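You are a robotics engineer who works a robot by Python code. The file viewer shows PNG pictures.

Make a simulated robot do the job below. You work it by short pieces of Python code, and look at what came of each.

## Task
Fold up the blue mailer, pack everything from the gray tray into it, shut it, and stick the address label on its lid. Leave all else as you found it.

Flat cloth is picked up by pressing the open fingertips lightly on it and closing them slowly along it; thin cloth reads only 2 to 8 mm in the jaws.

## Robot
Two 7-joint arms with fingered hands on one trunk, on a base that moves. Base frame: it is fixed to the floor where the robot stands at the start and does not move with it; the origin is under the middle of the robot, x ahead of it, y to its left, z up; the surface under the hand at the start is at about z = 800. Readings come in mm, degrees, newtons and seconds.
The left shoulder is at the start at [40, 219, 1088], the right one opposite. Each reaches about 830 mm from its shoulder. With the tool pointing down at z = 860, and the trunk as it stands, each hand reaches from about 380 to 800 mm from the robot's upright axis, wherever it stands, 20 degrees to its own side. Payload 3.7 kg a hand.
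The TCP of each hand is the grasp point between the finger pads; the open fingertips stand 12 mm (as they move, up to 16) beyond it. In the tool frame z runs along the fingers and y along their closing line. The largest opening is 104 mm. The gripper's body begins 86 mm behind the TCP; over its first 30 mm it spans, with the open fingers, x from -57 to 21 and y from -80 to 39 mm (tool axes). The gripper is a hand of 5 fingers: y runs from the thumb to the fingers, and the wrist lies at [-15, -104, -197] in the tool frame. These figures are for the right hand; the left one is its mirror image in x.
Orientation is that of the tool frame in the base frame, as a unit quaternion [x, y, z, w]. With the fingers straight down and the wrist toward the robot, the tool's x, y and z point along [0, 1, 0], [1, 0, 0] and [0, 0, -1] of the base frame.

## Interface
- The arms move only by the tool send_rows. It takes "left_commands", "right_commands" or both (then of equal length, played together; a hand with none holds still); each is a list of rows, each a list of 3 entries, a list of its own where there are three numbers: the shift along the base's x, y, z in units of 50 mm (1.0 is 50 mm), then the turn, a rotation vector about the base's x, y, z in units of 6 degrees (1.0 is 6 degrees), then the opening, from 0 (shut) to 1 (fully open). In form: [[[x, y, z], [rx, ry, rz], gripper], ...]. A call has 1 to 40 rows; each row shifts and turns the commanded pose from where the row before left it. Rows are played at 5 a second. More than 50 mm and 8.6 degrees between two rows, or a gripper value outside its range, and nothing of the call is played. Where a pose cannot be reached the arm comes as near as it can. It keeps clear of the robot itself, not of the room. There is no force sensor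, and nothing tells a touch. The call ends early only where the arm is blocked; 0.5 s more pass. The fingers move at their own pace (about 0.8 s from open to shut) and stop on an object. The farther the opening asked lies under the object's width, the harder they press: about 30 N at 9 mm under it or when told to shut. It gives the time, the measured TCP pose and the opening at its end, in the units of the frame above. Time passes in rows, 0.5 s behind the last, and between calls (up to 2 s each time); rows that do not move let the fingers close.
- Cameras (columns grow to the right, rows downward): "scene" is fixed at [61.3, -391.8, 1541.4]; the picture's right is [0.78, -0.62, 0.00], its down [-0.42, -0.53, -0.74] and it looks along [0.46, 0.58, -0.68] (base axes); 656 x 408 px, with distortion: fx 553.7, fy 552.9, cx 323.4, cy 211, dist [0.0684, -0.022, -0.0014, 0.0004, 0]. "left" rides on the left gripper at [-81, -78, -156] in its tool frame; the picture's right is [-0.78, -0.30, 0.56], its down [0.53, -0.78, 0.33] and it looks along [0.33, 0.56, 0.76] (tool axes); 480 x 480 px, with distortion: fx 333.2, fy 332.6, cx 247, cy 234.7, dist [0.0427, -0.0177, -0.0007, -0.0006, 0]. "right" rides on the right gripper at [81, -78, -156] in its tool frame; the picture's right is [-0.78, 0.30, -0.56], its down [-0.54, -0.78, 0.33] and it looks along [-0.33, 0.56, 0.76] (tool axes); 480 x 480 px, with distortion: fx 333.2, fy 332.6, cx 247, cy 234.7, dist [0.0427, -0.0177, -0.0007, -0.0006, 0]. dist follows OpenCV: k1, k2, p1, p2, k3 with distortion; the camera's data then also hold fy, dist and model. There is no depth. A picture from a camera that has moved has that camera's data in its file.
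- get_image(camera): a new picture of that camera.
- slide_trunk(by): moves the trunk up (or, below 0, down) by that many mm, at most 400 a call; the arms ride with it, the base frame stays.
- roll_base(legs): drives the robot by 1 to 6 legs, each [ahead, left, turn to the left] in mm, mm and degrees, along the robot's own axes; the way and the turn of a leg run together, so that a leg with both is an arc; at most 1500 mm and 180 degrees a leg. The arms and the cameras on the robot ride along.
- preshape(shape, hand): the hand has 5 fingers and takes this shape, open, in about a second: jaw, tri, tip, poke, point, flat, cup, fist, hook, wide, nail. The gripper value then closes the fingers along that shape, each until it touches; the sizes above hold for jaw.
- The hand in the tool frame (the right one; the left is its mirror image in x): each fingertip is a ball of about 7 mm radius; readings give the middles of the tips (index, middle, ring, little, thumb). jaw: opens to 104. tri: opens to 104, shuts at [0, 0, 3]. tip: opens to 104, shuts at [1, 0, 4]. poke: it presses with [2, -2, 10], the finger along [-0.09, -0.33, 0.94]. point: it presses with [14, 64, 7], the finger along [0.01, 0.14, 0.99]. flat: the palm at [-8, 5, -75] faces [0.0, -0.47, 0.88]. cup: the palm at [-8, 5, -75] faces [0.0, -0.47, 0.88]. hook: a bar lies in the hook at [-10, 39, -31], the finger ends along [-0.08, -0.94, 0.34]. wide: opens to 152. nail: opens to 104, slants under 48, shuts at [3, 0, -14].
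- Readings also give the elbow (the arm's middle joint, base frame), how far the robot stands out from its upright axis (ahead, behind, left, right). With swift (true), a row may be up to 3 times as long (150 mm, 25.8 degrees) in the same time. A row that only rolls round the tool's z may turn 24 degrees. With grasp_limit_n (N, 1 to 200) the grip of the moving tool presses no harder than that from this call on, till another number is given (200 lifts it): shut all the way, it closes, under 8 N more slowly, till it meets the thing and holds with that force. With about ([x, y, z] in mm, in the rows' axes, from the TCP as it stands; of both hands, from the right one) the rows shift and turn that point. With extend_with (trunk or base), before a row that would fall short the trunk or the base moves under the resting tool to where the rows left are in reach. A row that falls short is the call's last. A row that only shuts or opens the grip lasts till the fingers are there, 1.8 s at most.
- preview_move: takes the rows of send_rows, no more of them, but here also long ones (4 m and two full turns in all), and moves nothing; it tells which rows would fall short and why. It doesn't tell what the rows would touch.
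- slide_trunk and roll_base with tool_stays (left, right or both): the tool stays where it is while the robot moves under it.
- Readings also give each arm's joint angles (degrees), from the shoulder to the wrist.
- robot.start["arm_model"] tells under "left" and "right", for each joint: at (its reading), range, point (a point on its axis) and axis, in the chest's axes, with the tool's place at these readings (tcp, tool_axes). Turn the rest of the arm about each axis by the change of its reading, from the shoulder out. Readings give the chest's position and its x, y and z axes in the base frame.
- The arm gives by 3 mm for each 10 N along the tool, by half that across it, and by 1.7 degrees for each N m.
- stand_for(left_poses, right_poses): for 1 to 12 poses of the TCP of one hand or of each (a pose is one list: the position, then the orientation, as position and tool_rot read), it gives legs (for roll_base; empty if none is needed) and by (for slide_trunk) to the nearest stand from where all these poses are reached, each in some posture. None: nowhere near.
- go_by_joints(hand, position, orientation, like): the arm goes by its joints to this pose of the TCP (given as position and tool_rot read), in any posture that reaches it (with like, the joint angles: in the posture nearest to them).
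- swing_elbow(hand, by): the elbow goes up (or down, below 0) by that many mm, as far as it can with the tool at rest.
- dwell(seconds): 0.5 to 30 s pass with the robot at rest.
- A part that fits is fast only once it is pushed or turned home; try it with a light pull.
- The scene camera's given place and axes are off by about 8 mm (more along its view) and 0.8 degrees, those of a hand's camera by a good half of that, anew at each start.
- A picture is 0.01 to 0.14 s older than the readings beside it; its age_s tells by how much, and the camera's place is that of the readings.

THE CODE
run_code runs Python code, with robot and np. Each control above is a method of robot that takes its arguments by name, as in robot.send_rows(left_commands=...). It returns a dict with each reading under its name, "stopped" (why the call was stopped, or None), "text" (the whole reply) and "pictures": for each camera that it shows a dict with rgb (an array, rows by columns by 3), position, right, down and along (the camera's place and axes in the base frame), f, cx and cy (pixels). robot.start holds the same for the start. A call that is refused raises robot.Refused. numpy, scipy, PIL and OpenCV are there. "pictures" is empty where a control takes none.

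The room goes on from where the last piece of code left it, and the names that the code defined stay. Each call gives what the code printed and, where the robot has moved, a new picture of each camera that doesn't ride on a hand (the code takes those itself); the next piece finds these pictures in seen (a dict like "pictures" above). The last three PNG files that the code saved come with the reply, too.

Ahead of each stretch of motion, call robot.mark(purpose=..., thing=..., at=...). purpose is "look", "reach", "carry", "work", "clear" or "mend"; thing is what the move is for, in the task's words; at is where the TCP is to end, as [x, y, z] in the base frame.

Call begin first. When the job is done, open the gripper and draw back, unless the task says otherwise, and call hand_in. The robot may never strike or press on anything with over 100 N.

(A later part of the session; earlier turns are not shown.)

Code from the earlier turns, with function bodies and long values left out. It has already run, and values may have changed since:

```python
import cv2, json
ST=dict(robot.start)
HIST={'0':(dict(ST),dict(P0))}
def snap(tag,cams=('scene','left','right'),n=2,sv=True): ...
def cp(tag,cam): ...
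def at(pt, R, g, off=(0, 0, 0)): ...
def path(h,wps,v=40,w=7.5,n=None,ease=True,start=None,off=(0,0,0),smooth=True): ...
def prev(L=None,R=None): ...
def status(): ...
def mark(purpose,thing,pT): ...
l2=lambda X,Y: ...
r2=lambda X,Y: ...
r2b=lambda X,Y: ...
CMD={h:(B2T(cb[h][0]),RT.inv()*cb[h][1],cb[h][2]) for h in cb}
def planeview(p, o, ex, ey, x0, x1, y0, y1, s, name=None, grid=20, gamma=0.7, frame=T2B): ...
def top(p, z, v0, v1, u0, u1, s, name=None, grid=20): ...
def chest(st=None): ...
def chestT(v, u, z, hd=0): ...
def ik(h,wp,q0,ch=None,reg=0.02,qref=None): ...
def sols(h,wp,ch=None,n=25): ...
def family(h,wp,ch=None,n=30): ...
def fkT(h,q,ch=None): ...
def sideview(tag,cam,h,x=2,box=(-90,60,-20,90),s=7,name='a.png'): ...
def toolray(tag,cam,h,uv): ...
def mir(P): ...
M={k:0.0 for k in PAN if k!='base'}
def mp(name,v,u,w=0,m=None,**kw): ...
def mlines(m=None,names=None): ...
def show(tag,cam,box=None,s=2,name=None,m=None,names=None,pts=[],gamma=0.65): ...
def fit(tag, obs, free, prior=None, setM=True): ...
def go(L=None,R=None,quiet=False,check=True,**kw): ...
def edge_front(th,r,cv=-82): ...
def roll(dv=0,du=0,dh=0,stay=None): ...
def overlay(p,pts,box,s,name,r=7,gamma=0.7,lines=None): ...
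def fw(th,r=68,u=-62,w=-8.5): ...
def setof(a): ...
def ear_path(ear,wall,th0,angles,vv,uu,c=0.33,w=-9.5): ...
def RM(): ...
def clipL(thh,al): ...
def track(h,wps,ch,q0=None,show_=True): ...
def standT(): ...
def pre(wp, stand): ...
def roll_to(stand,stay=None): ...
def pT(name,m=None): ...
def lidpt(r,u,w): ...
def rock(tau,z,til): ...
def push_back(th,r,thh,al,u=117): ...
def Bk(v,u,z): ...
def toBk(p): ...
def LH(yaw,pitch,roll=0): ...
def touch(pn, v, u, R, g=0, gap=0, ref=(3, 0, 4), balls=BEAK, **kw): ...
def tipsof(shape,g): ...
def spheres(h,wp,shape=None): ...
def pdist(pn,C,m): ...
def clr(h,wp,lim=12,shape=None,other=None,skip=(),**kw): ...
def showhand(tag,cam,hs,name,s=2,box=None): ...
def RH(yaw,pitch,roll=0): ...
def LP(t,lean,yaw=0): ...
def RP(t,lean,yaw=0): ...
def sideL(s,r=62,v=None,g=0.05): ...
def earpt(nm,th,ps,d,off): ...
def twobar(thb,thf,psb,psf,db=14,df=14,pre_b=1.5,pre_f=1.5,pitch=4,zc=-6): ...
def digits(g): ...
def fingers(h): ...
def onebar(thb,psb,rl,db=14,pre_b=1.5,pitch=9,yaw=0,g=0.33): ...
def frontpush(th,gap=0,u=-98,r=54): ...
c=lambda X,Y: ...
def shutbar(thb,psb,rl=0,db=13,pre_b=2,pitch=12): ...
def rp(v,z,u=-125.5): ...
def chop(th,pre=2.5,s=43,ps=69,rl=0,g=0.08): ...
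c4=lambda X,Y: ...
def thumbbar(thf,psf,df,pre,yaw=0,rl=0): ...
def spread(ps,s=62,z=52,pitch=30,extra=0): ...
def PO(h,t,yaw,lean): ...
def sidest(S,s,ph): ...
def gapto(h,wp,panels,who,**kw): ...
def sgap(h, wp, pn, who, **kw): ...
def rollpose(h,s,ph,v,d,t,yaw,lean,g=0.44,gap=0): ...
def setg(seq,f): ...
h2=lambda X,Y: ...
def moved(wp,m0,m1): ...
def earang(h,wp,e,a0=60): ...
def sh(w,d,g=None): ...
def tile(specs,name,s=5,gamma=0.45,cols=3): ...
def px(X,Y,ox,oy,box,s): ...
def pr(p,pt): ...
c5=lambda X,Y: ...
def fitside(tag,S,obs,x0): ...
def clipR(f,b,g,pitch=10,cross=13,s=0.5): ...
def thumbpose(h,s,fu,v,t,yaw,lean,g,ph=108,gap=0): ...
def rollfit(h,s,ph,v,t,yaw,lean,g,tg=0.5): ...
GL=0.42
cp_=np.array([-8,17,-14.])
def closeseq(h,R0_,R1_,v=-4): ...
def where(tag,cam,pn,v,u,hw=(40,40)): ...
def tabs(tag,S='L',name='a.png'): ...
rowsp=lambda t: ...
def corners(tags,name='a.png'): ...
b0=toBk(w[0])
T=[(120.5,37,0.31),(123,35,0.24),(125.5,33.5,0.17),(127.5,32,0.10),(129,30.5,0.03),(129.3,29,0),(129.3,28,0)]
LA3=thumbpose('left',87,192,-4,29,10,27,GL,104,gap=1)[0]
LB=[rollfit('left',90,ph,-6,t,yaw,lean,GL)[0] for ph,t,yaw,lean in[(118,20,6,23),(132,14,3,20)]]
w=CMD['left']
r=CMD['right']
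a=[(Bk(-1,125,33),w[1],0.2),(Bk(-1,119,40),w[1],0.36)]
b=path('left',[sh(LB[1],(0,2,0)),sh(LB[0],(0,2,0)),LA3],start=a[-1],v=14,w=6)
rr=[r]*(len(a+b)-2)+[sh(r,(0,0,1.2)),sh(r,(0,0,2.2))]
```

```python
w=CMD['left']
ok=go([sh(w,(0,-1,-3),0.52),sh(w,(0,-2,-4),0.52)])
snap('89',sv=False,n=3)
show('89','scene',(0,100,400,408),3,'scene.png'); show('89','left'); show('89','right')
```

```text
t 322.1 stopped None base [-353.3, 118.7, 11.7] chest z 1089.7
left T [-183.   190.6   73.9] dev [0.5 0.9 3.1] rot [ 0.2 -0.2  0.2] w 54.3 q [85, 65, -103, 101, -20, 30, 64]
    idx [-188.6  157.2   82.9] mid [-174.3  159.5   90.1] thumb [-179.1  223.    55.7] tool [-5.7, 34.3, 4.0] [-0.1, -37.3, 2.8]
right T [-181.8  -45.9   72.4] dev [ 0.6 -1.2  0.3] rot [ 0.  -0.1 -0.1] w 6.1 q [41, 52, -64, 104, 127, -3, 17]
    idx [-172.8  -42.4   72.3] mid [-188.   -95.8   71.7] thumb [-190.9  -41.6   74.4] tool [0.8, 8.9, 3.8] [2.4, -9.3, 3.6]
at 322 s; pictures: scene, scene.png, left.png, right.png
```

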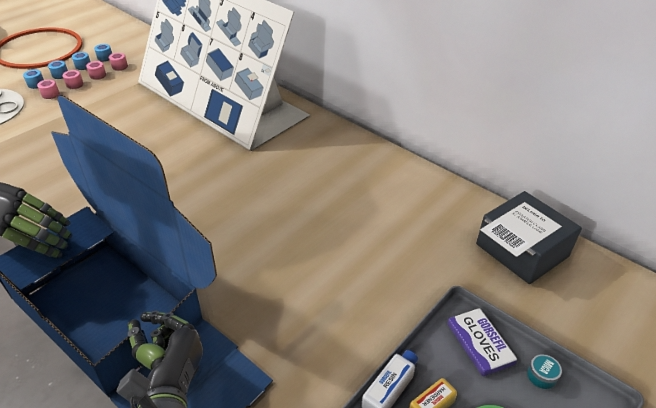

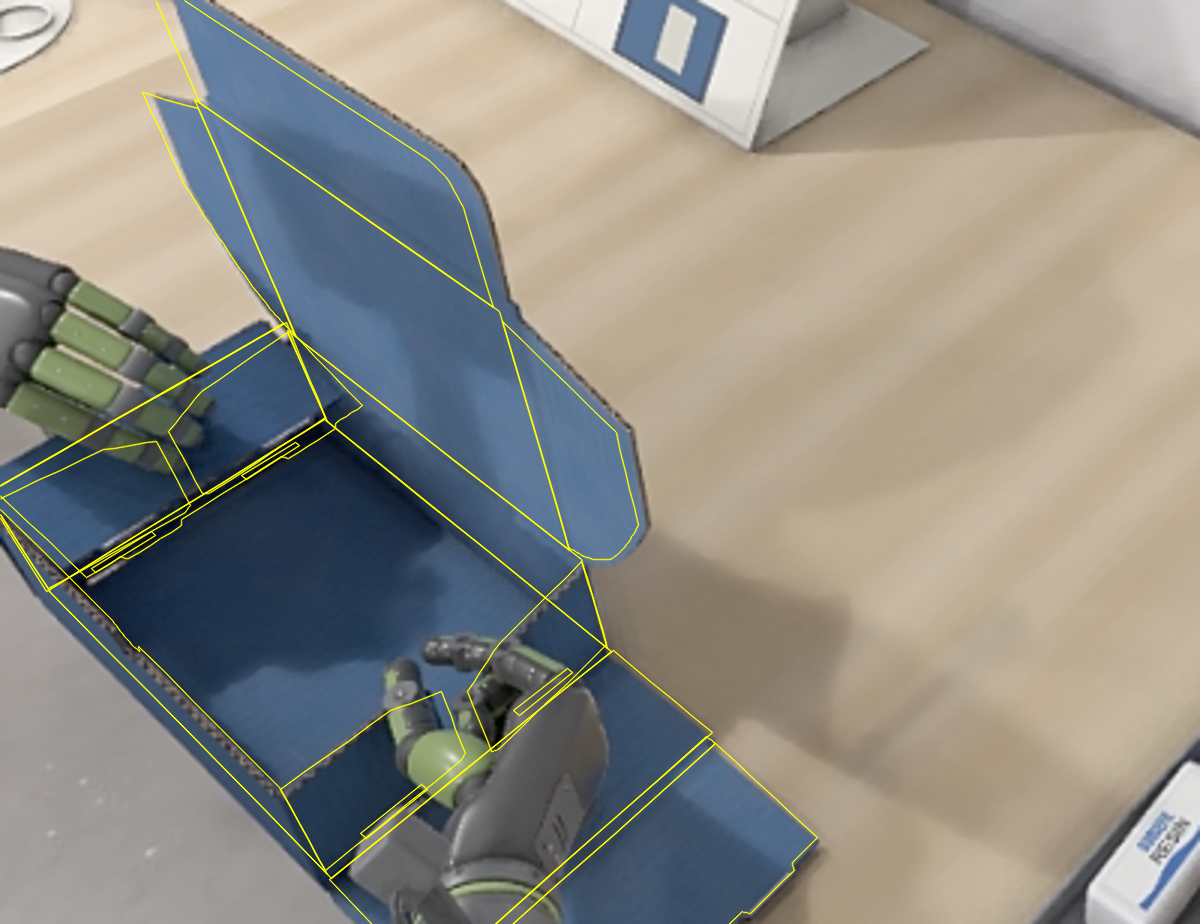

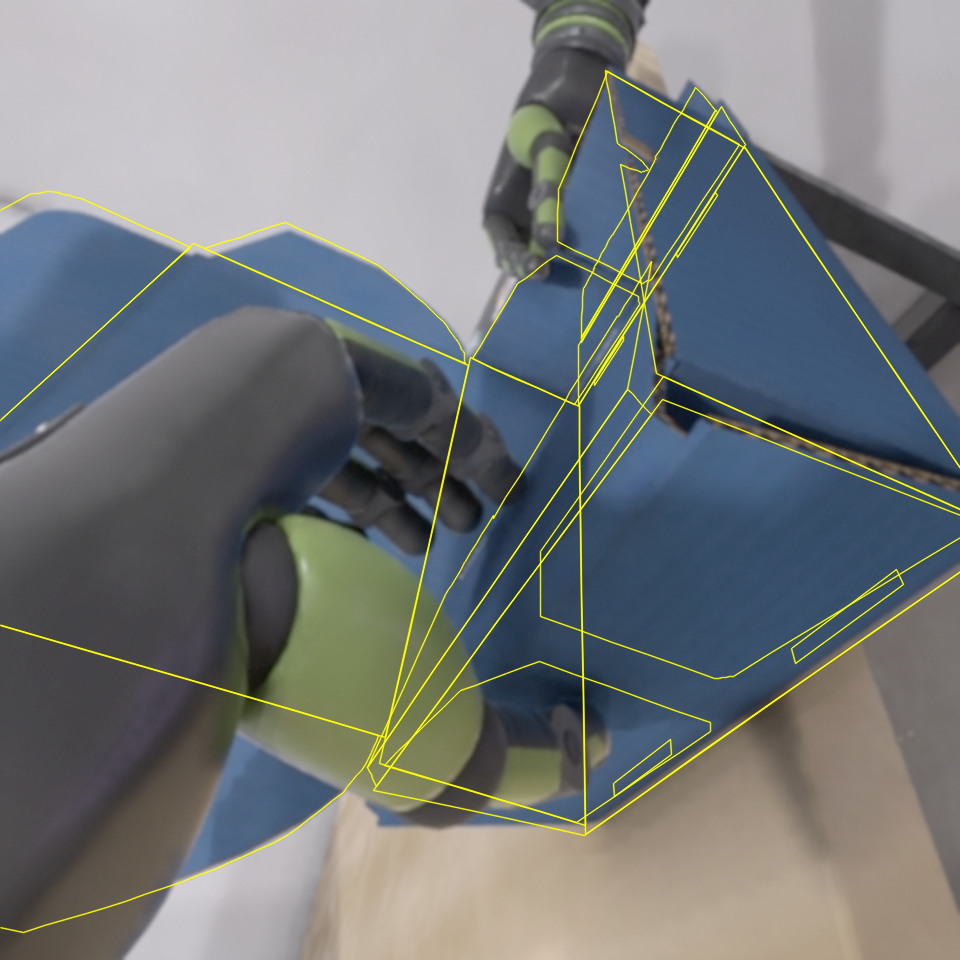

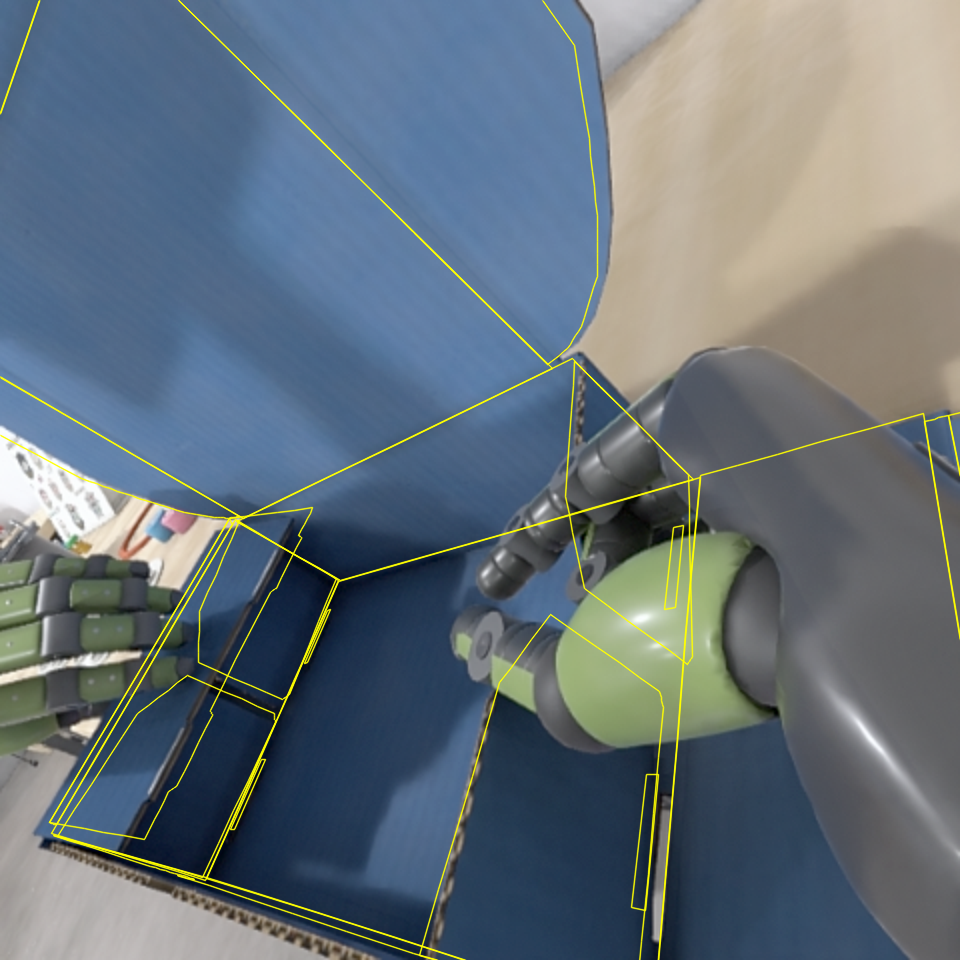

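```python
obs=[('scene','flL',301.5,190,c(153,93)),('scene','flR',301.5,-190,c(633,430)),('scene','flR',238.5,-190,c(650,526)),('scene','front',-163.5,-129.5,c(285,790)),
('scene','iR',79.6,-293,c(819,838)),('scene','sR',86.5,-210,c(713,731)),('scene','back',163.5,-129.5,c(588,562)),('scene','sR',-86.5,-133,c(332,880)),
('right','back',163.5,-129.5,h2(580,354)),('right','flR',238.5,-190,h2(594,27)),('right','sR',86.5,-210,h2(947,411)),('right','front',-163.5,129.5,h2(47,845)),
('left','sL',86.5,133,h2(582,826)),('left','front',-163.5,-129.5,h2(609,73)),('left','front',-163.5,129.5,h2(672,358)),('left','flR',301.5,-190,h2(288,230)),('left','sR',-86.5,-210,h2(716,97))]
fit('89',obs,['dv','du','yaw','back','front','lid'])
tile([('89','left',(305,160,375,230)),('89','right',(85,235,155,305)),('89','right',(0,385,70,455)),('89','scene',(65,185,135,255))],'a.png',8,gamma=0.5,cols=2)
show('89','left')
```

```text
{'dv': -178.4, 'du': 69.0, 'yaw': -0.6, 'back': 90.8, 'front': 87.6, 'lid': -1.6} res [1.4 0.5 0.5 2.4 1.6 1.9 0.6 1.7 0.4 2.1 5.5 3.4 2.5 4.9 6.3 1.7 3.4]
at 322 s; pictures: a.png, left.png
```

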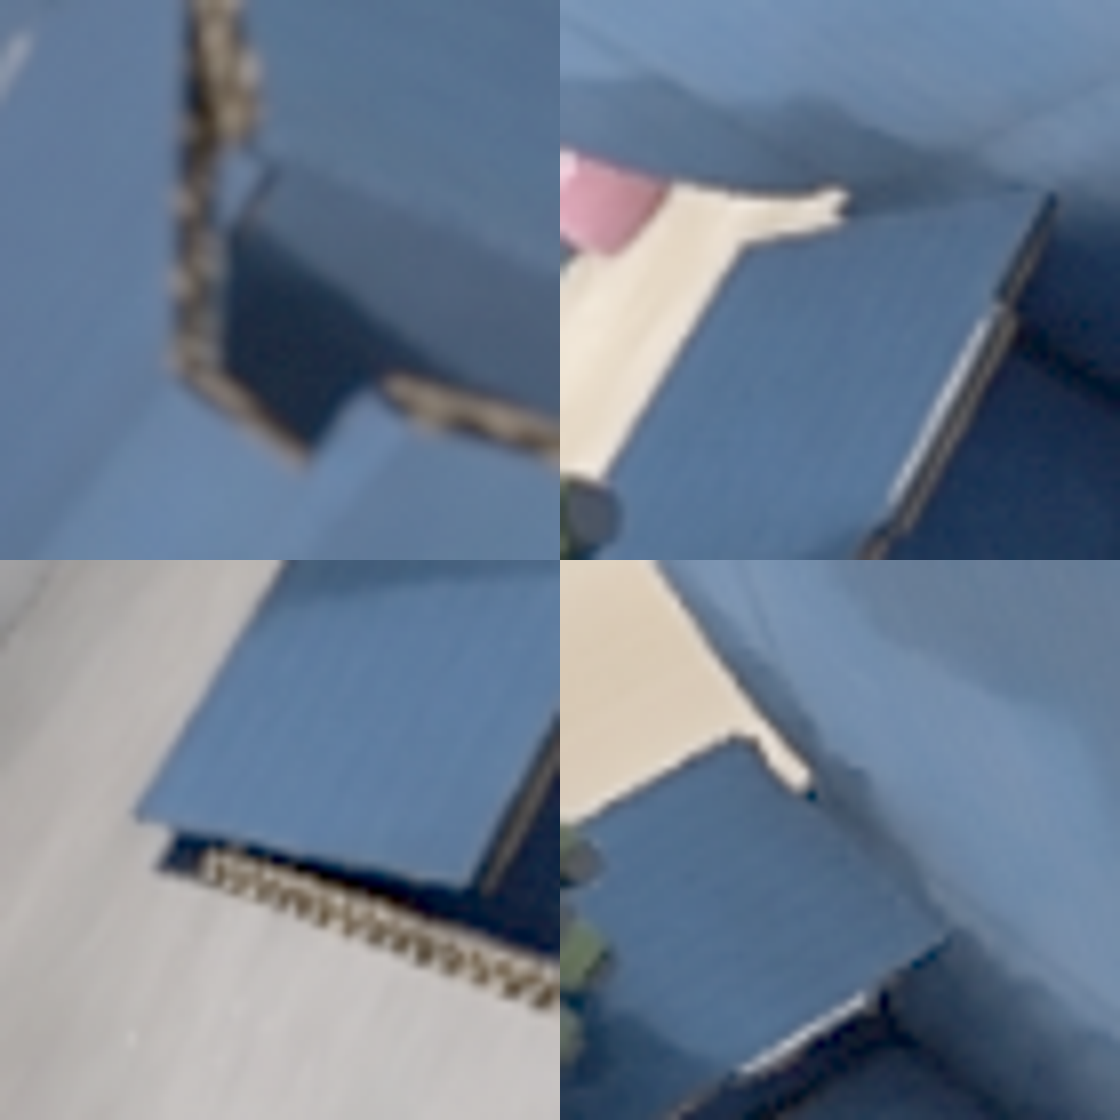

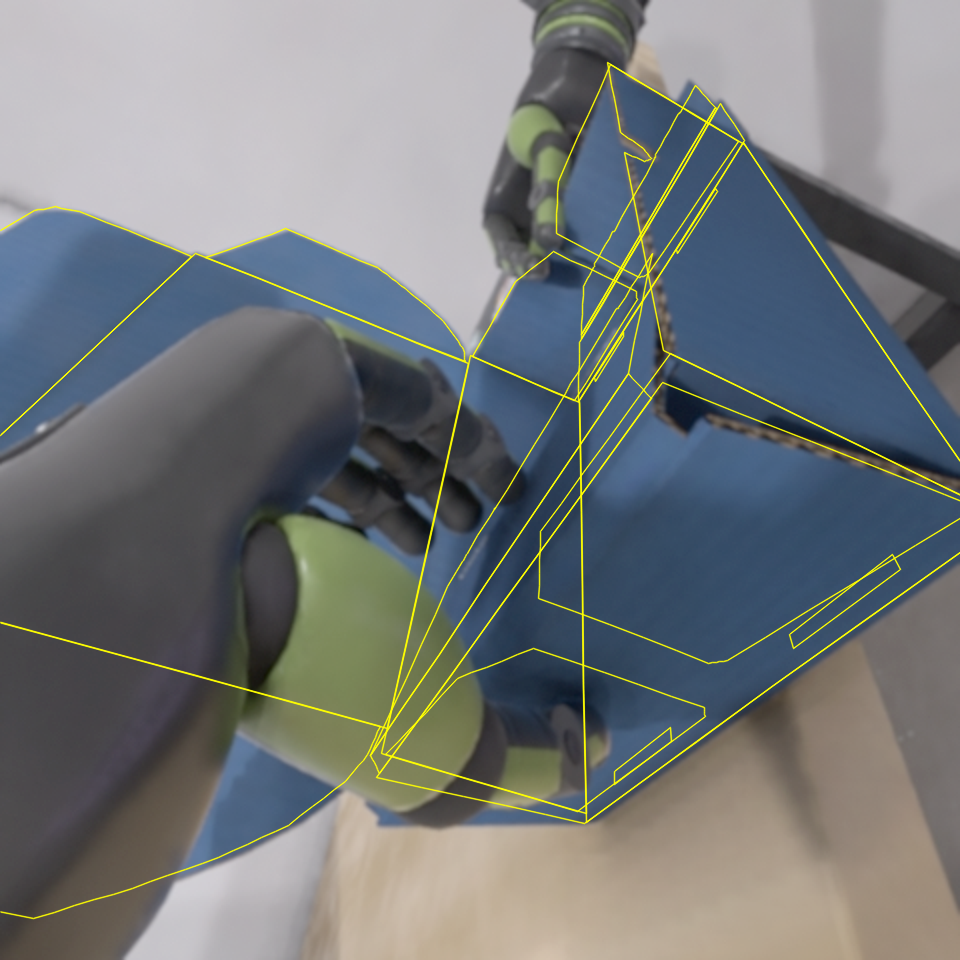

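```python
M.update(du=70.0); M.update(sL=81,tL=38,iL=66)
GP=0.2
def tpose(h,s,z,t,yaw,lean,g,v=-3):
    S='L' if h=='left' else 'R'; sg=1 if h=='left' else -1; R=PO(h,t,yaw,lean); tip=tipsof('jaw',g)[4]*[-sg,1,1]
    return at(mp('s'+S,v,sg*(131.5+z),-8,**{'s'+S:s}),R,g,tip)
QS=[(84,71,60,12,22,0.11,38,66),(87,70,52,10,20,GP,38,66),(90,68,39,7,17,GP,45,68),(90,63,24,4,14,GP,70,70),(90,53,13,2,12,GP,85,72),(90,40,8,1,12,GP,90,75)]
Q=[]
for s,z,t,yaw,lean,g,t1,t2 in QS:
    w=tpose('left',s,z,t,yaw,lean,g); Q.append(w)
    N,C,r_=spheres('left',w); print(np.round(toBk(w[0]),1),np.round(toBk(C[N.index('idx6')]),1),clr('left',w,lim=7,sL=s,tL=t1,iL=t2))
w=CMD['left']
mid=tpose('left',83,68,50,11,24,0.42)
a=path('left',[mid,(Q[0][0],Q[0][1],0.11)],v=12,w=7,ease=False)
a+=[a[-1],(a[-1][0],a[-1][1],GP)]
b=path('left',Q[1:],start=a[-1],v=9,w=6)
for x in a: print(np.round(toBk(x[0])),round(x[2],2),clr('left',x,lim=6))
print(len(a),len(b)); t=prev(a+b)
Rr=CMD['right']; cq=np.array([-8,-15,-14.]); P0=Rr[0]+Rr[1].apply(cq)
rw2=at(P0,RH(0,10,-2),Rr[2],cq); print(np.round(rw2[0]+rw2[1].apply(cp_)-Rr[0]-Rr[1].apply(cp_),1))
```

```text
[ -7.  142.5  82.1] [-13.7 131.1  88.3] sL:th6 0, tL:idx6 0, iL:idx6 -2
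[ -6.9 134.2  84.7] [-13.9 119.   93.4] sL:th6 -0, tL:th6 5, iL:idx6 4
[ -5.5 127.6  81.2] [-11.5 110.8  87. ] sL:th6 -0, tL:th6 6, iL:idx6 2
[ -4.3 124.7  72.7] [ -9.8 106.8  74.8] eBL:th6 6, sL:th6 -0, iL:idx6 3
[ -3.8 123.2  59.7] [ -9.1 105.2  58.7] eBL:th6 5, sL:th6 -0, iL:idx6 3
[ -3.8 122.7  45.2] [ -9.1 104.8  42.7] eBL:th6 5, sL:th6 -0, iL:idx6 3
[ -8. 121.  81.] 0.49 sL:th6 -2, tL:th5 5, iL:idx6 5
[ -9. 124.  86.] 0.46 sL:th6 -3, tL:th5 5
[ -9. 128.  89.] 0.43 sL:th6 -3, tL:th6 4
[ -9. 134.  88.] 0.3 sL:th6 -4, tL:th6 2
[ -7. 142.  82.] 0.11 sL:th6 -4, tL:th6 1, iL:idx6 -2
[ -7. 142.  82.] 0.11 sL:th6 -4, tL:th6 1, iL:idx6 -2
[ -7. 142.  82.] 0.2 sL:th6 -0, tL:th6 6, iL:idx6 2
7 11
every row is in reach
left fingertips at the last pose, as now bent (base frame): [[107.0, 355.0, 846.0], [123.0, 358.0, 850.0], [137.0, 362.0, 856.0], [149.0, 363.0, 872.0], [99.0, 425.0, 839.0]]
[0.  1.2 1.9]
at 322 s; pictures: scene
```

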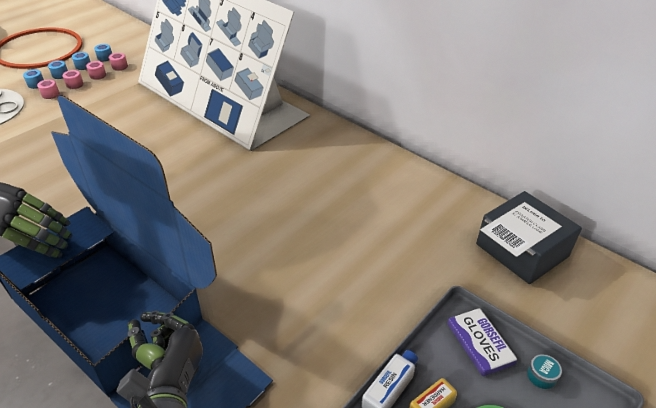

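```python
QS=[(85,58,38,9,24,0.42),(88,58,42,7,20,0.30),(88,57,28,4,16,0.28),(88,52,16,2,13,0.28),(88,41,9,1,12,0.28)]
Q=[]
for s,z,t,yaw,lean,g in QS:
    w=tpose('left',s,z,t,yaw,lean,g); Q.append(w)
    N,C,r_=spheres('left',w); print(np.round(toBk(w[0]),1),np.round(toBk(C[N.index('idx6')]),1))
b=path('left',Q,v=8,w=6)
b=[(x[0],x[1],(0.41 if x[2]>0.36 else 0.28)) for x in b]
print(len(b),[x[2] for x in b])
go(None,path('right',[rw2],n=2,ease=False,off=cq),quiet=True)
mark('work','left side wall of the blue mailer',Q[-1][0])
ok=go(b,grasp_limit_n=10); print(ST['left_fingertips'])
M.update(sL=90,tL=88,iL=70)
snap('90',sv=False,n=3)
corners(['87','90'],'c.png')
show('90','scene',(0,100,400,408),3,'scene.png'); show('90','left')
```

```text
[ -7.8 122.5  75.7] [-15.3  96.1  86.9]
[ -7.1 126.1  74.4] [-14.6 105.8  84. ]
[ -5.3 123.6  69.2] [-11.5 102.3  74.1]
[ -4.3 121.3  60.3] [-9.9 99.3 61.3]
[ -3.9 120.   46.8] [-9.3 98.  45.2]
11 [0.41, 0.41, 0.41, 0.28, 0.28, 0.28, 0.28, 0.28, 0.28, 0.28, 0.28]
t 325.9 stopped None base [-353.3, 118.7, 11.7] chest z 1089.7
left T [-179.9  189.7   48.5] dev [ 1.1 -0.3  1.7] rot [ 0.3 -0.1 -0.1] w 25.0 q [101, 52, -118, 93, -38, 40, 96]
    idx [-185.8  170.7   46.3] mid [-169.4  172.    50. ] thumb [-179.5  210.    42.5] tool [-6.3, 18.6, 3.8] [-0.7, -21.0, 2.8]
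right T [-183.4  -46.4   73.2] dev [-0.1 -2.2  0.2] rot [-0.2 -0.1 -0.1] w 6.1 q [35, 50, -55, 103, 126, -10, 11]
    idx [-174.5  -42.6   73.6] mid [-187.6  -96.5   72.6] thumb [-193.6  -43.3   74.9] tool [0.8, 8.9, 3.8] [2.6, -10.2, 2.7]
[[-6.3, 18.6, 3.8], [10.5, 17.5, 3.4], [27.4, 15.0, 0.9], [42.1, 14.9, -11.9], [-0.7, -21.0, 2.8]]
at 326 s; pictures: scene, c.png, scene.png, left.png
```

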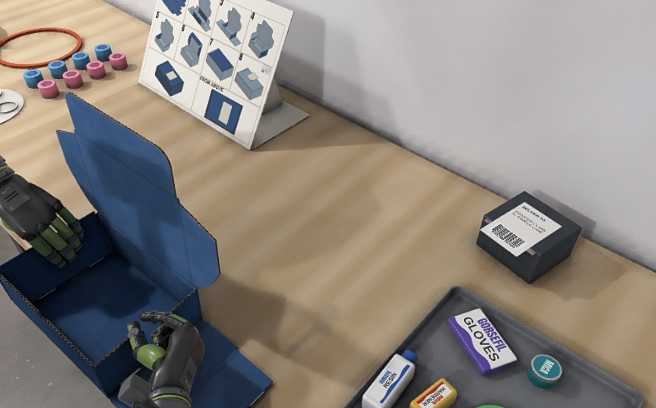

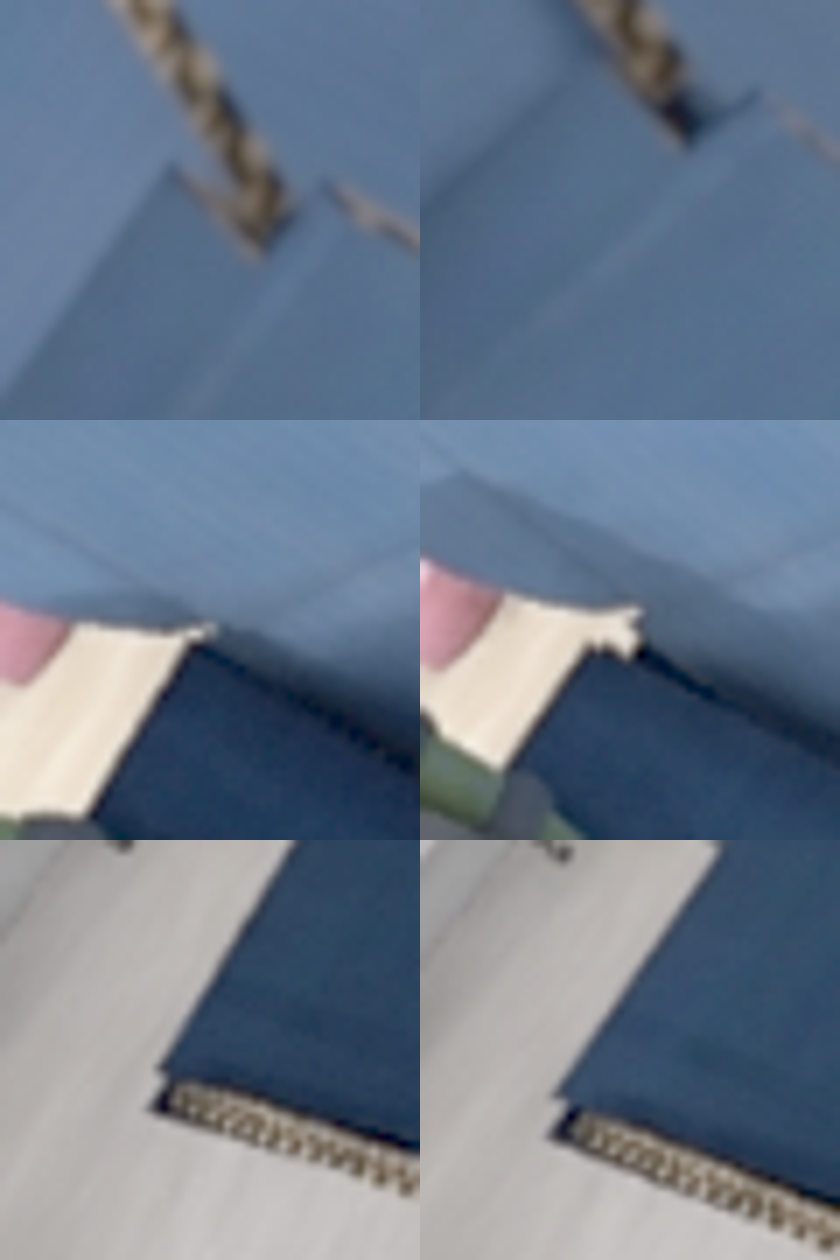

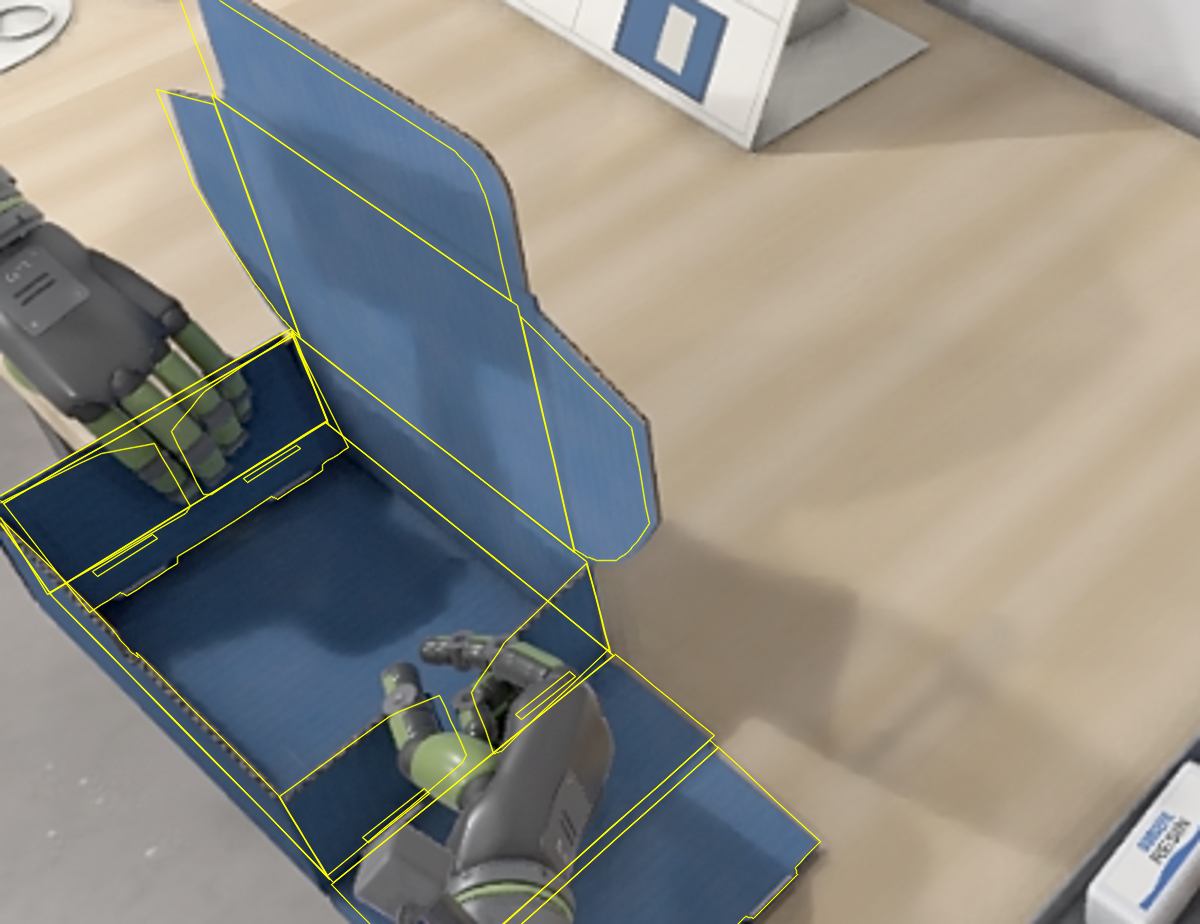

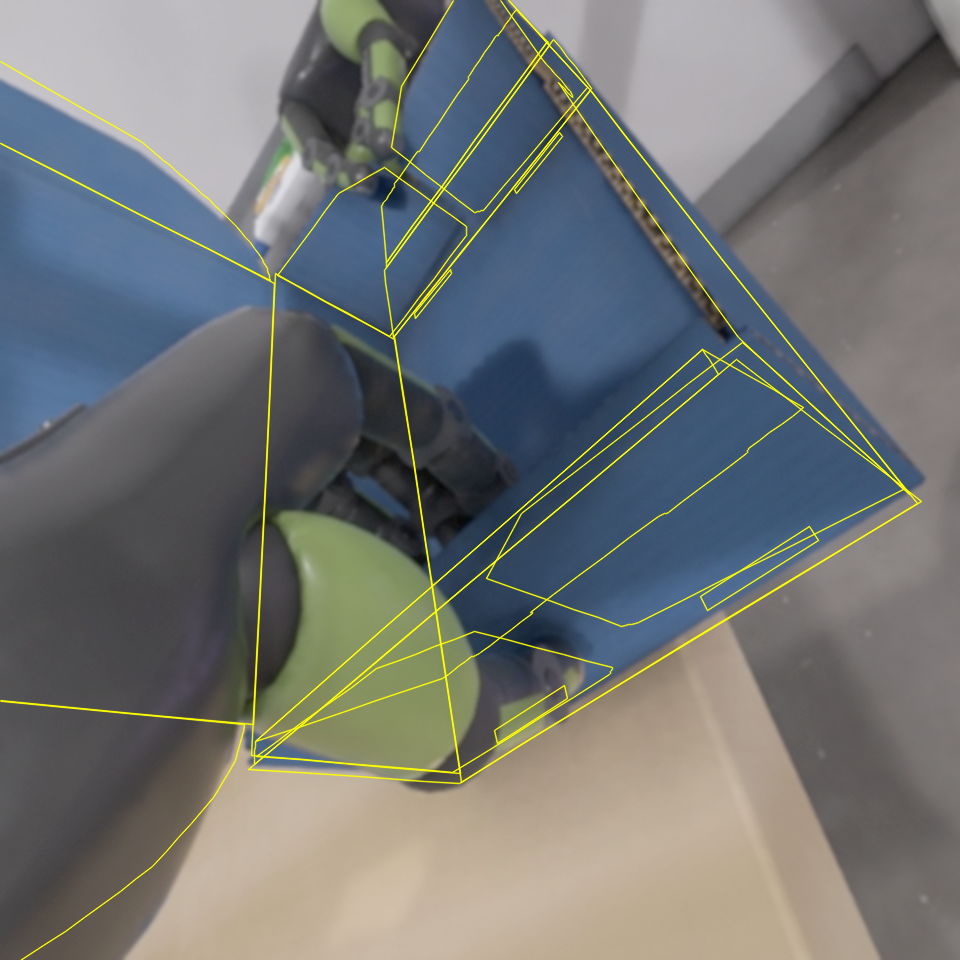

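```python
def edgefit(tag,cam,A,Bp,hw=2.5):
    im=cp(tag,cam)['rgb'].astype(float); T=im[...,0]-0.55*im[...,2]
    A=np.array(A,float); Bp=np.array(Bp,float); d=(Bp-A)/np.linalg.norm(Bp-A); n=np.array([-d[1],d[0]])
    ss=np.linspace(0,np.linalg.norm(Bp-A),14); oo=np.linspace(-hw,hw,21); C=[]
    for s in ss:
        P=(A+s*d+oo[:,None]*n).astype(np.float32); v=cv2.remap(T.astype(np.float32),P[None,:,0],P[None,:,1],cv2.INTER_CUBIC)[0]; v=np.clip(v-np.percentile(v,30),0,None)**2
        C.append((v*oo).sum()/v.sum())
    k=np.polyfit(ss,C,1); return A+k[1]*n, Bp+np.polyval(k,ss[-1])*n
def vdirs(tag,cam,pt):
    p=cp(tag,cam); o=pr(p,pt); return o,[(pr(p,pt+RM().apply(e))-o) for e in np.eye(3)]
for tag in('65','80','87','90'):
    o,(ev,eu,ez)=vdirs(tag,'left',mp('tL',-83,213,0,tL=90,sL=90,**({'dv':-157,'du':-16.5} if tag=='65' else {})))
    print(tag,np.round(o),np.round(ev,2),np.round(eu,2),np.round(ez,2),'angles',[round(np.degrees(np.arctan2(*(eu*np.cos(a)-ez*np.sin(a))[::-1]))) for a in np.radians([0,10,20,30])])
tile([('87','left',(268,105,318,155)),('90','left',(338,140,388,190))],'a.png',14,gamma=0.6,cols=2)
tile([where('90','right','iL',45,295,(30,30)),where('90','right','iL',-45,295,(30,30))],'b.png',8,gamma=0.4,cols=2)
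```

```text
65 [228. 176.] [-1.28  2.19] [0.21 2.48] [-3.11 -0.8 ] angles [85, 74, 64, 56]
80 [298. 135.] [-1.84  2.4 ] [1.06 1.63] [-2.12 -1.1 ] angles [57, 52, 48, 45]
87 [277. 124.] [-1.92  2.62] [1.02 1.72] [-2.36 -1.28] angles [59, 54, 49, 46]
90 [355. 181.] [-2.36  2.01] [1.2  1.85] [-1.68 -1.24] angles [57, 54, 52, 50]
at 326 s; pictures: a.png, b.png
```

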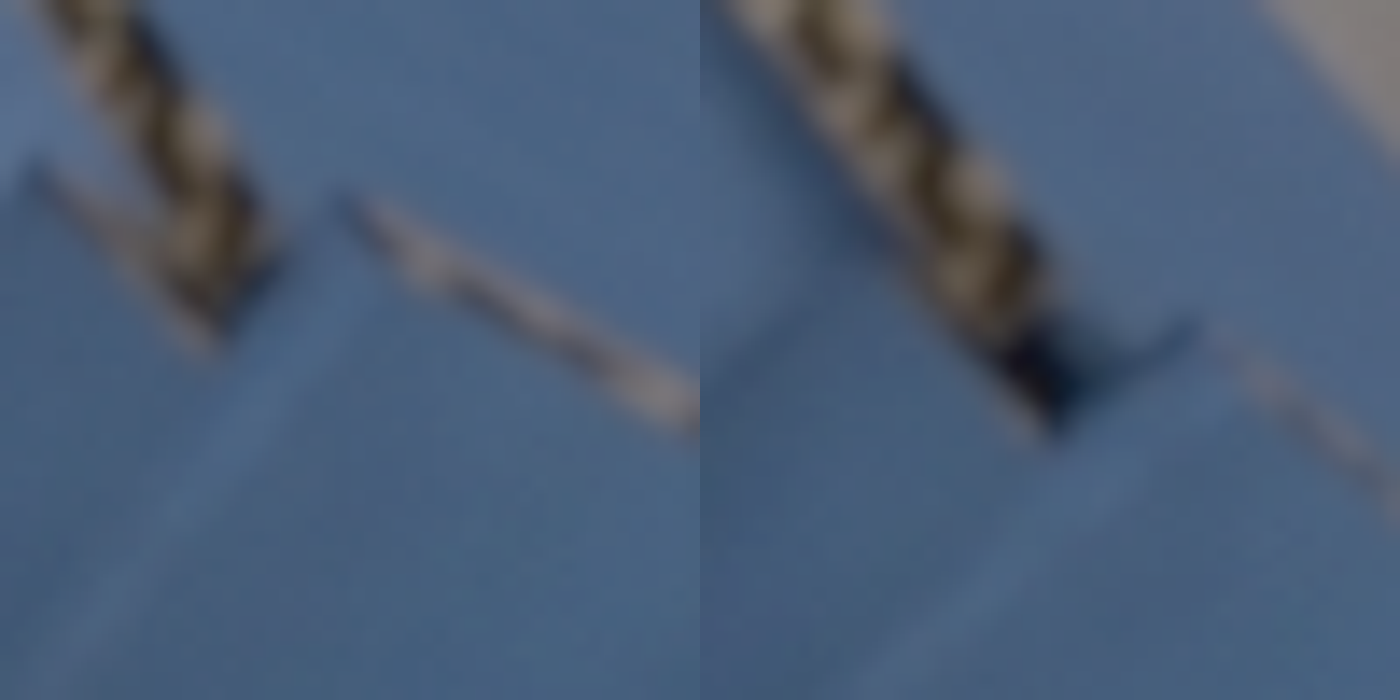

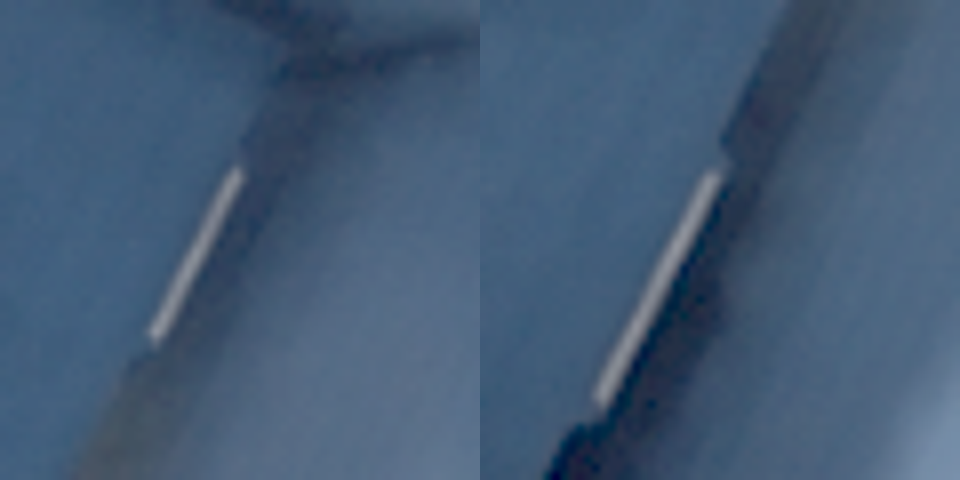

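```python
M.update(dv=-179.5,du=68.5)
w=CMD['left']; b0=toBk(w[0]); print(np.round(b0,1))
T=[(123.5,43,0.21),(126,39.5,0.14),(128,36,0.07),(129.3,32.5,0),(129.3,29.5,0),(129.3,27,0)]
go([(Bk(b0[0],u,z),w[1],g) for u,z,g in T],grasp_limit_n=14); print(ST['left_fingertips'])
M.update(sL=90,tL=75,iL=105)
snap('91',sv=False,n=3)
tile([where(t,'right','iL',45,295,(30,30)) for t in('87','91')]+[where(t,'right','iL',-45,295,(30,30)) for t in('87','91')]+[where(t,'scene','iL',45,295,(30,30)) for t in('87','91')]+[where(t,'scene','iL',-45,295,(30,30)) for t in('87','91')],'a.png',6,gamma=0.4,cols=4)
corners(['87','91'],'c.png'); show('91','left')
```

```text
[ -2.8 121.5  46.8]
t 327.6 stopped None base [-353.3, 118.7, 11.7] chest z 1091.9
left T [-180.6  196.7   35. ] dev [ 0.4 -1.1  8. ] rot [ 0.1 -0.5 -0.1] w 15.9 q [99, 52, -118, 92, -38, 40, 93]
    idx [-185.8  184.8   33. ] mid [-169.2  186.    37.3] thumb [-180.6  205.2   33.8] tool [-5.6, 11.6, 2.6] [-0.2, -8.6, -0.1]
right T [-183.6  -46.6   73.3] dev [-0.3 -2.4  0.3] rot [-0.2 -0.1 -0.1] w 6.1 q [35, 50, -55, 103, 126, -10, 11]
    idx [-174.7  -42.7   73.7] mid [-187.8  -96.6   72.7] thumb [-192.3  -42.9   74.7] tool [0.8, 8.9, 3.8] [2.3, -8.7, 3.3]
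[[-5.6, 11.6, 2.6], [11.5, 10.6, 1.9], [27.1, 12.2, -1.6], [43.0, 12.5, -13.0], [-0.2, -8.6, -0.1]]
at 328 s; pictures: scene, a.png, c.png, left.png
```

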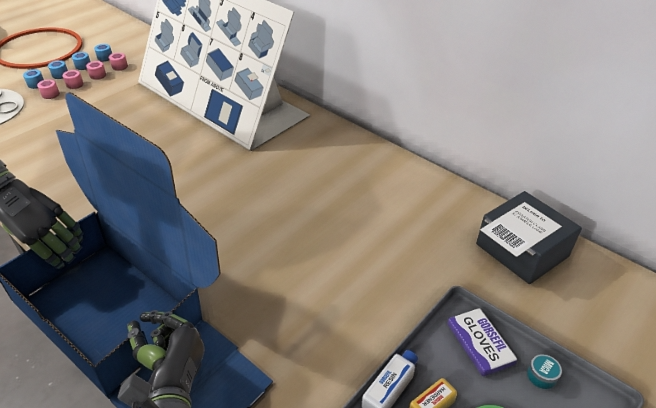

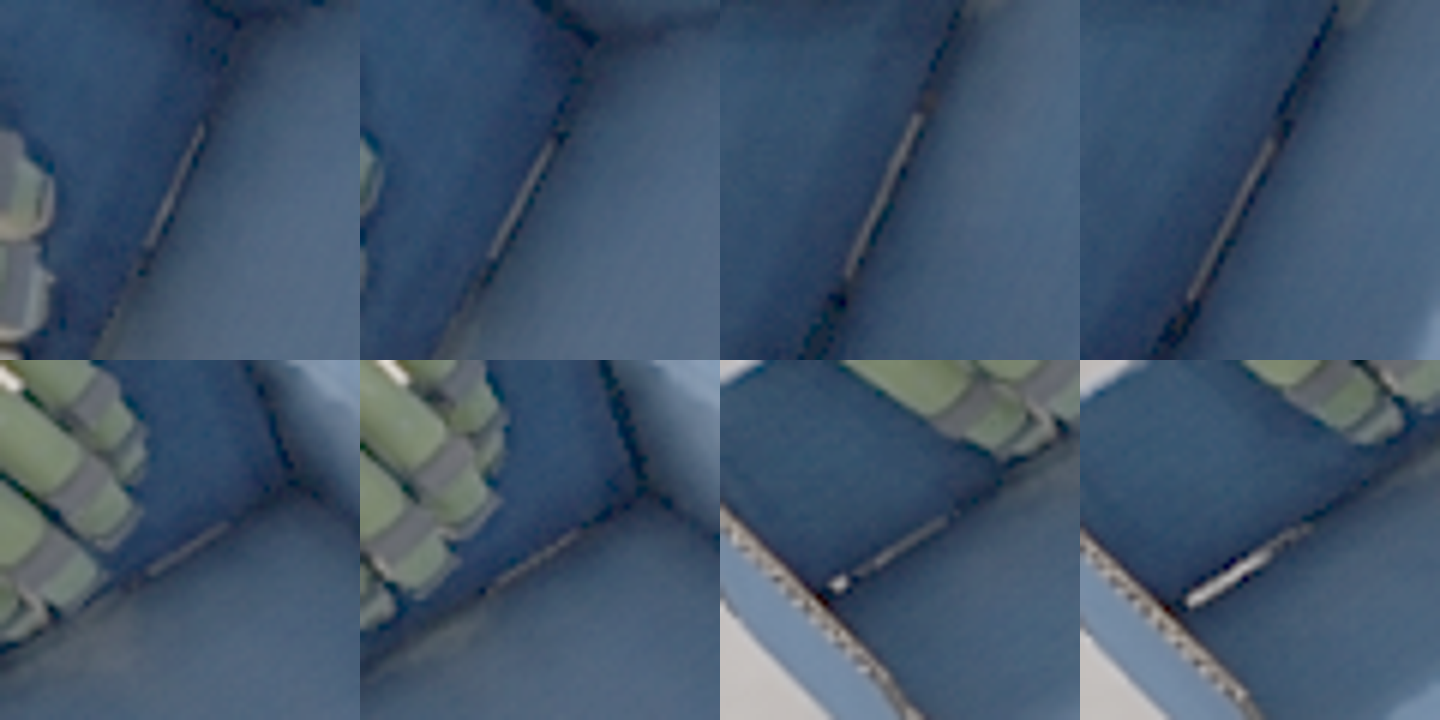

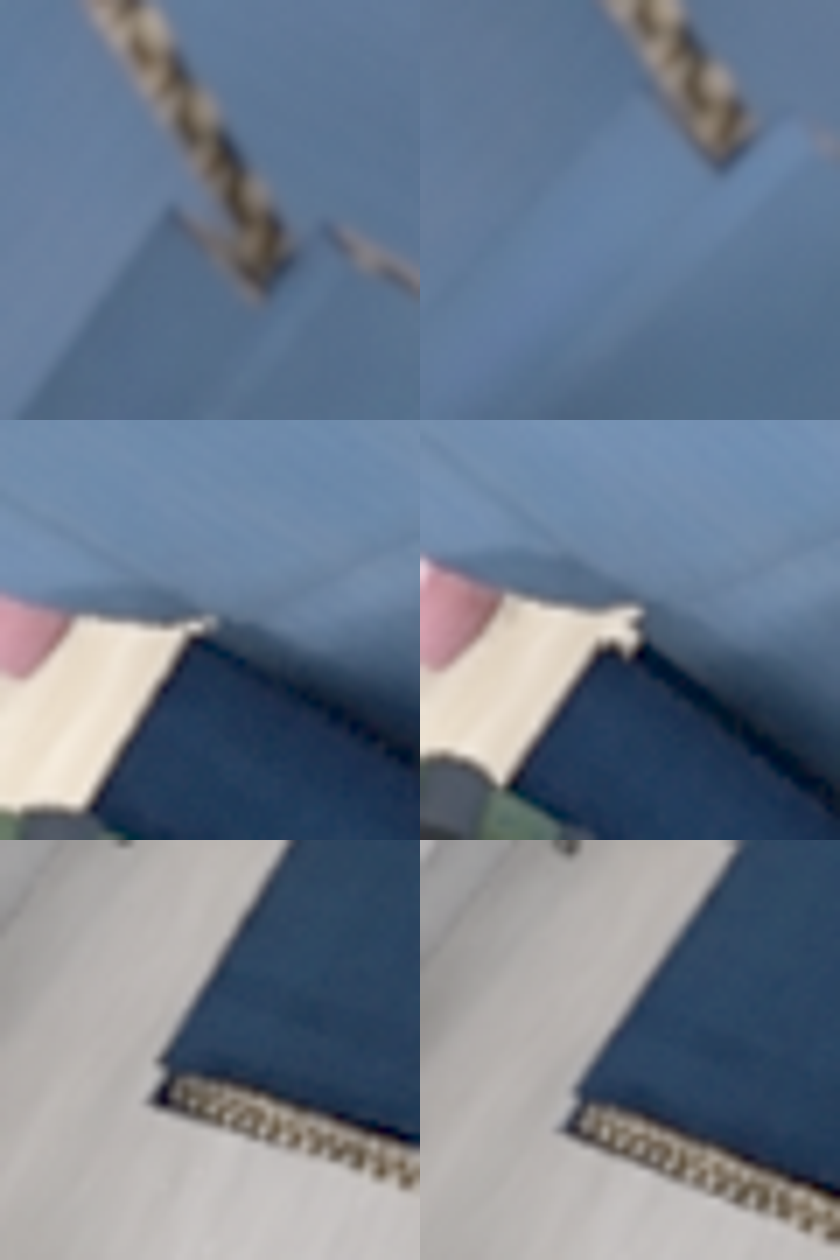

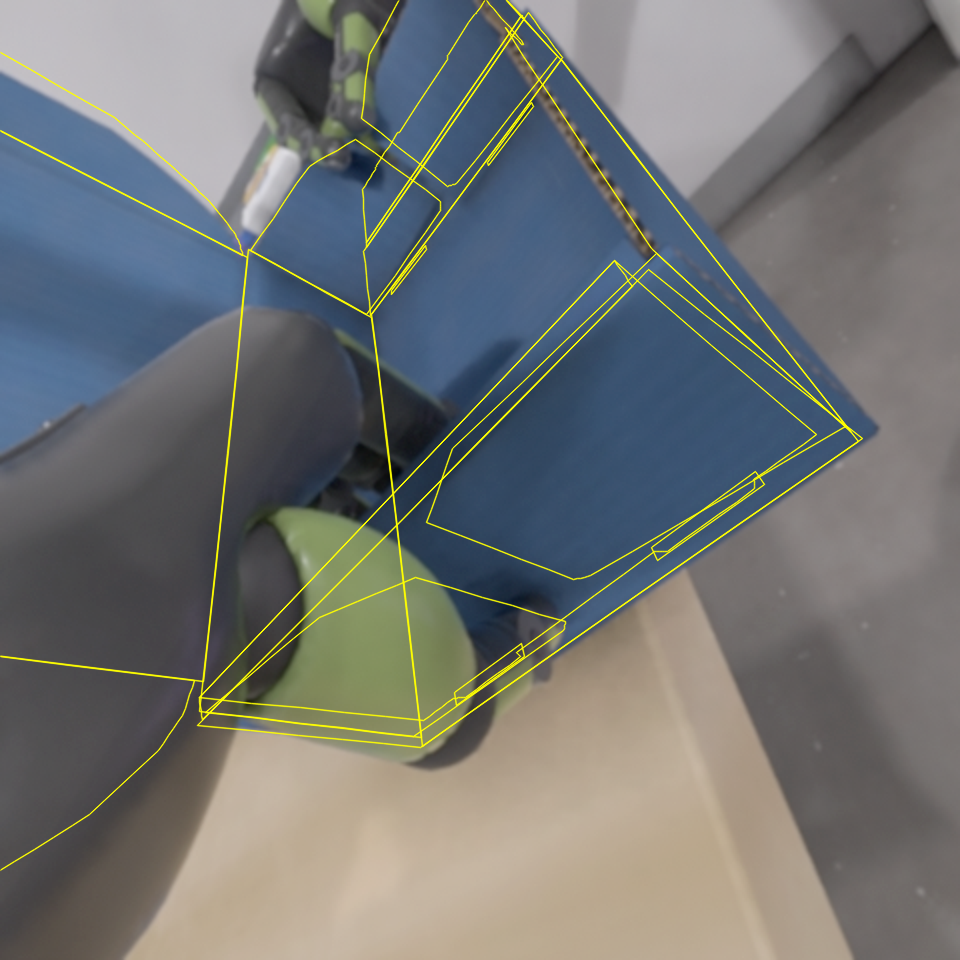

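```python
w=CMD['left']; pc_=np.array([0,1.5,2.]); P0=w[0]+w[1].apply(pc_)+np.array([0,-1,0])
w1=at(P0+[0,0,-5],PO('left',0,1,12),0,pc_)
print(clr('left',(w1[0]+[0,0,9],w1[1],0.07),lim=6,skip=('eFL','eBL','iL')))
go([w]+path('left',[w1],n=4,ease=False,off=pc_),grasp_limit_n=200); print(ST['left_fingertips'])
snap('92',sv=False,n=3)
go([w1]*2,quiet=True,grasp_limit_n=10)
go([sh(w1,(0,0,3),0.13),sh(w1,(0,-1,5),0.2),sh(w1,(0,-2,6),0.27)]); print(ST['left_fingertips'])
snap('93',sv=False,n=3)
bR=where('91','right','iL',45,295,(30,30))[2]; bF=where('91','right','iL',-45,295,(30,30))[2]; bS=where('91','scene','iL',-45,295,(30,30))[2]; bT=where('91','right','tL',-83,213,(30,30))[2]
T3=('91','92','93')
tile([(t,'right',bR) for t in T3]+[(t,'right',bF) for t in T3],'a.png',8,gamma=0.4)
tile([(t,'scene',bS) for t in T3]+[(t,'right',bT) for t in T3],'b.png',8,gamma=0.45)
show('93','left')
```

```text
sL:th6 -1
t 329.1 stopped None base [-353.3, 118.8, 11.7] chest z 1091.3
left T [-179.1  196.3   33.8] dev [ 1.9 -0.2 11.5] rot [-0.2 -0.5 -0.2] w 10.9 q [106, 48, -126, 94, -46, 37, 105]
    idx [-185.7  187.3   31.1] mid [-168.   186.9   34.3] thumb [-178.8  206.3   32.6] tool [-7.0, 9.0, 1.2] [0.1, -10.0, 1.2]
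right T [-183.9  -46.8   72. ] dev [-0.6 -2.6 -1. ] rot [-0.2 -0.1  0. ] w 6.2 q [35, 50, -55, 103, 126, -10, 11]
    idx [-174.1  -43.3   72.3] mid [-188.   -96.9   71.3] thumb [-193.5  -44.4   73.8] tool [0.6, 9.7, 3.5] [2.6, -9.6, 2.0]
[[-7.0, 9.0, 1.2], [11.0, 9.4, 1.9], [27.1, 10.7, -1.4], [42.5, 10.5, -12.2], [0.1, -10.0, 1.2]]
t 331.7 stopped None base [-353.3, 118.7, 11.7] chest z 1091.3
left T [-180.8  195.6   30.8] dev [0.2 1.1 2.5] rot [-0.   0.2 -0.1] w 28.1 q [106, 48, -126, 95, -46, 37, 106]
    idx [-186.2  173.7   25.3] mid [-168.4  173.4   28.5] thumb [-181.3  217.5   27.4] tool [-6.5, 21.9, 4.3] [-1.0, -21.9, 3.3]
right T [-184.   -46.5   71.5] dev [-0.7 -2.3 -1.5] rot [-0.3 -0.  -0. ] w 6.1 q [35, 50, -55, 103, 126, -10, 11]
    idx [-175.5  -42.5   72.3] mid [-188.2  -96.6   70.9] thumb [-193.6  -44.    73.4] tool [1.2, 8.5, 3.9] [2.6, -9.6, 2.0]
[[-6.5, 21.9, 4.3], [11.5, 22.3, 4.8], [27.8, 22.1, 0.0], [43.2, 22.7, -11.8], [-1.0, -21.9, 3.3]]
at 332 s; pictures: scene, a.png, b.png, left.png
```

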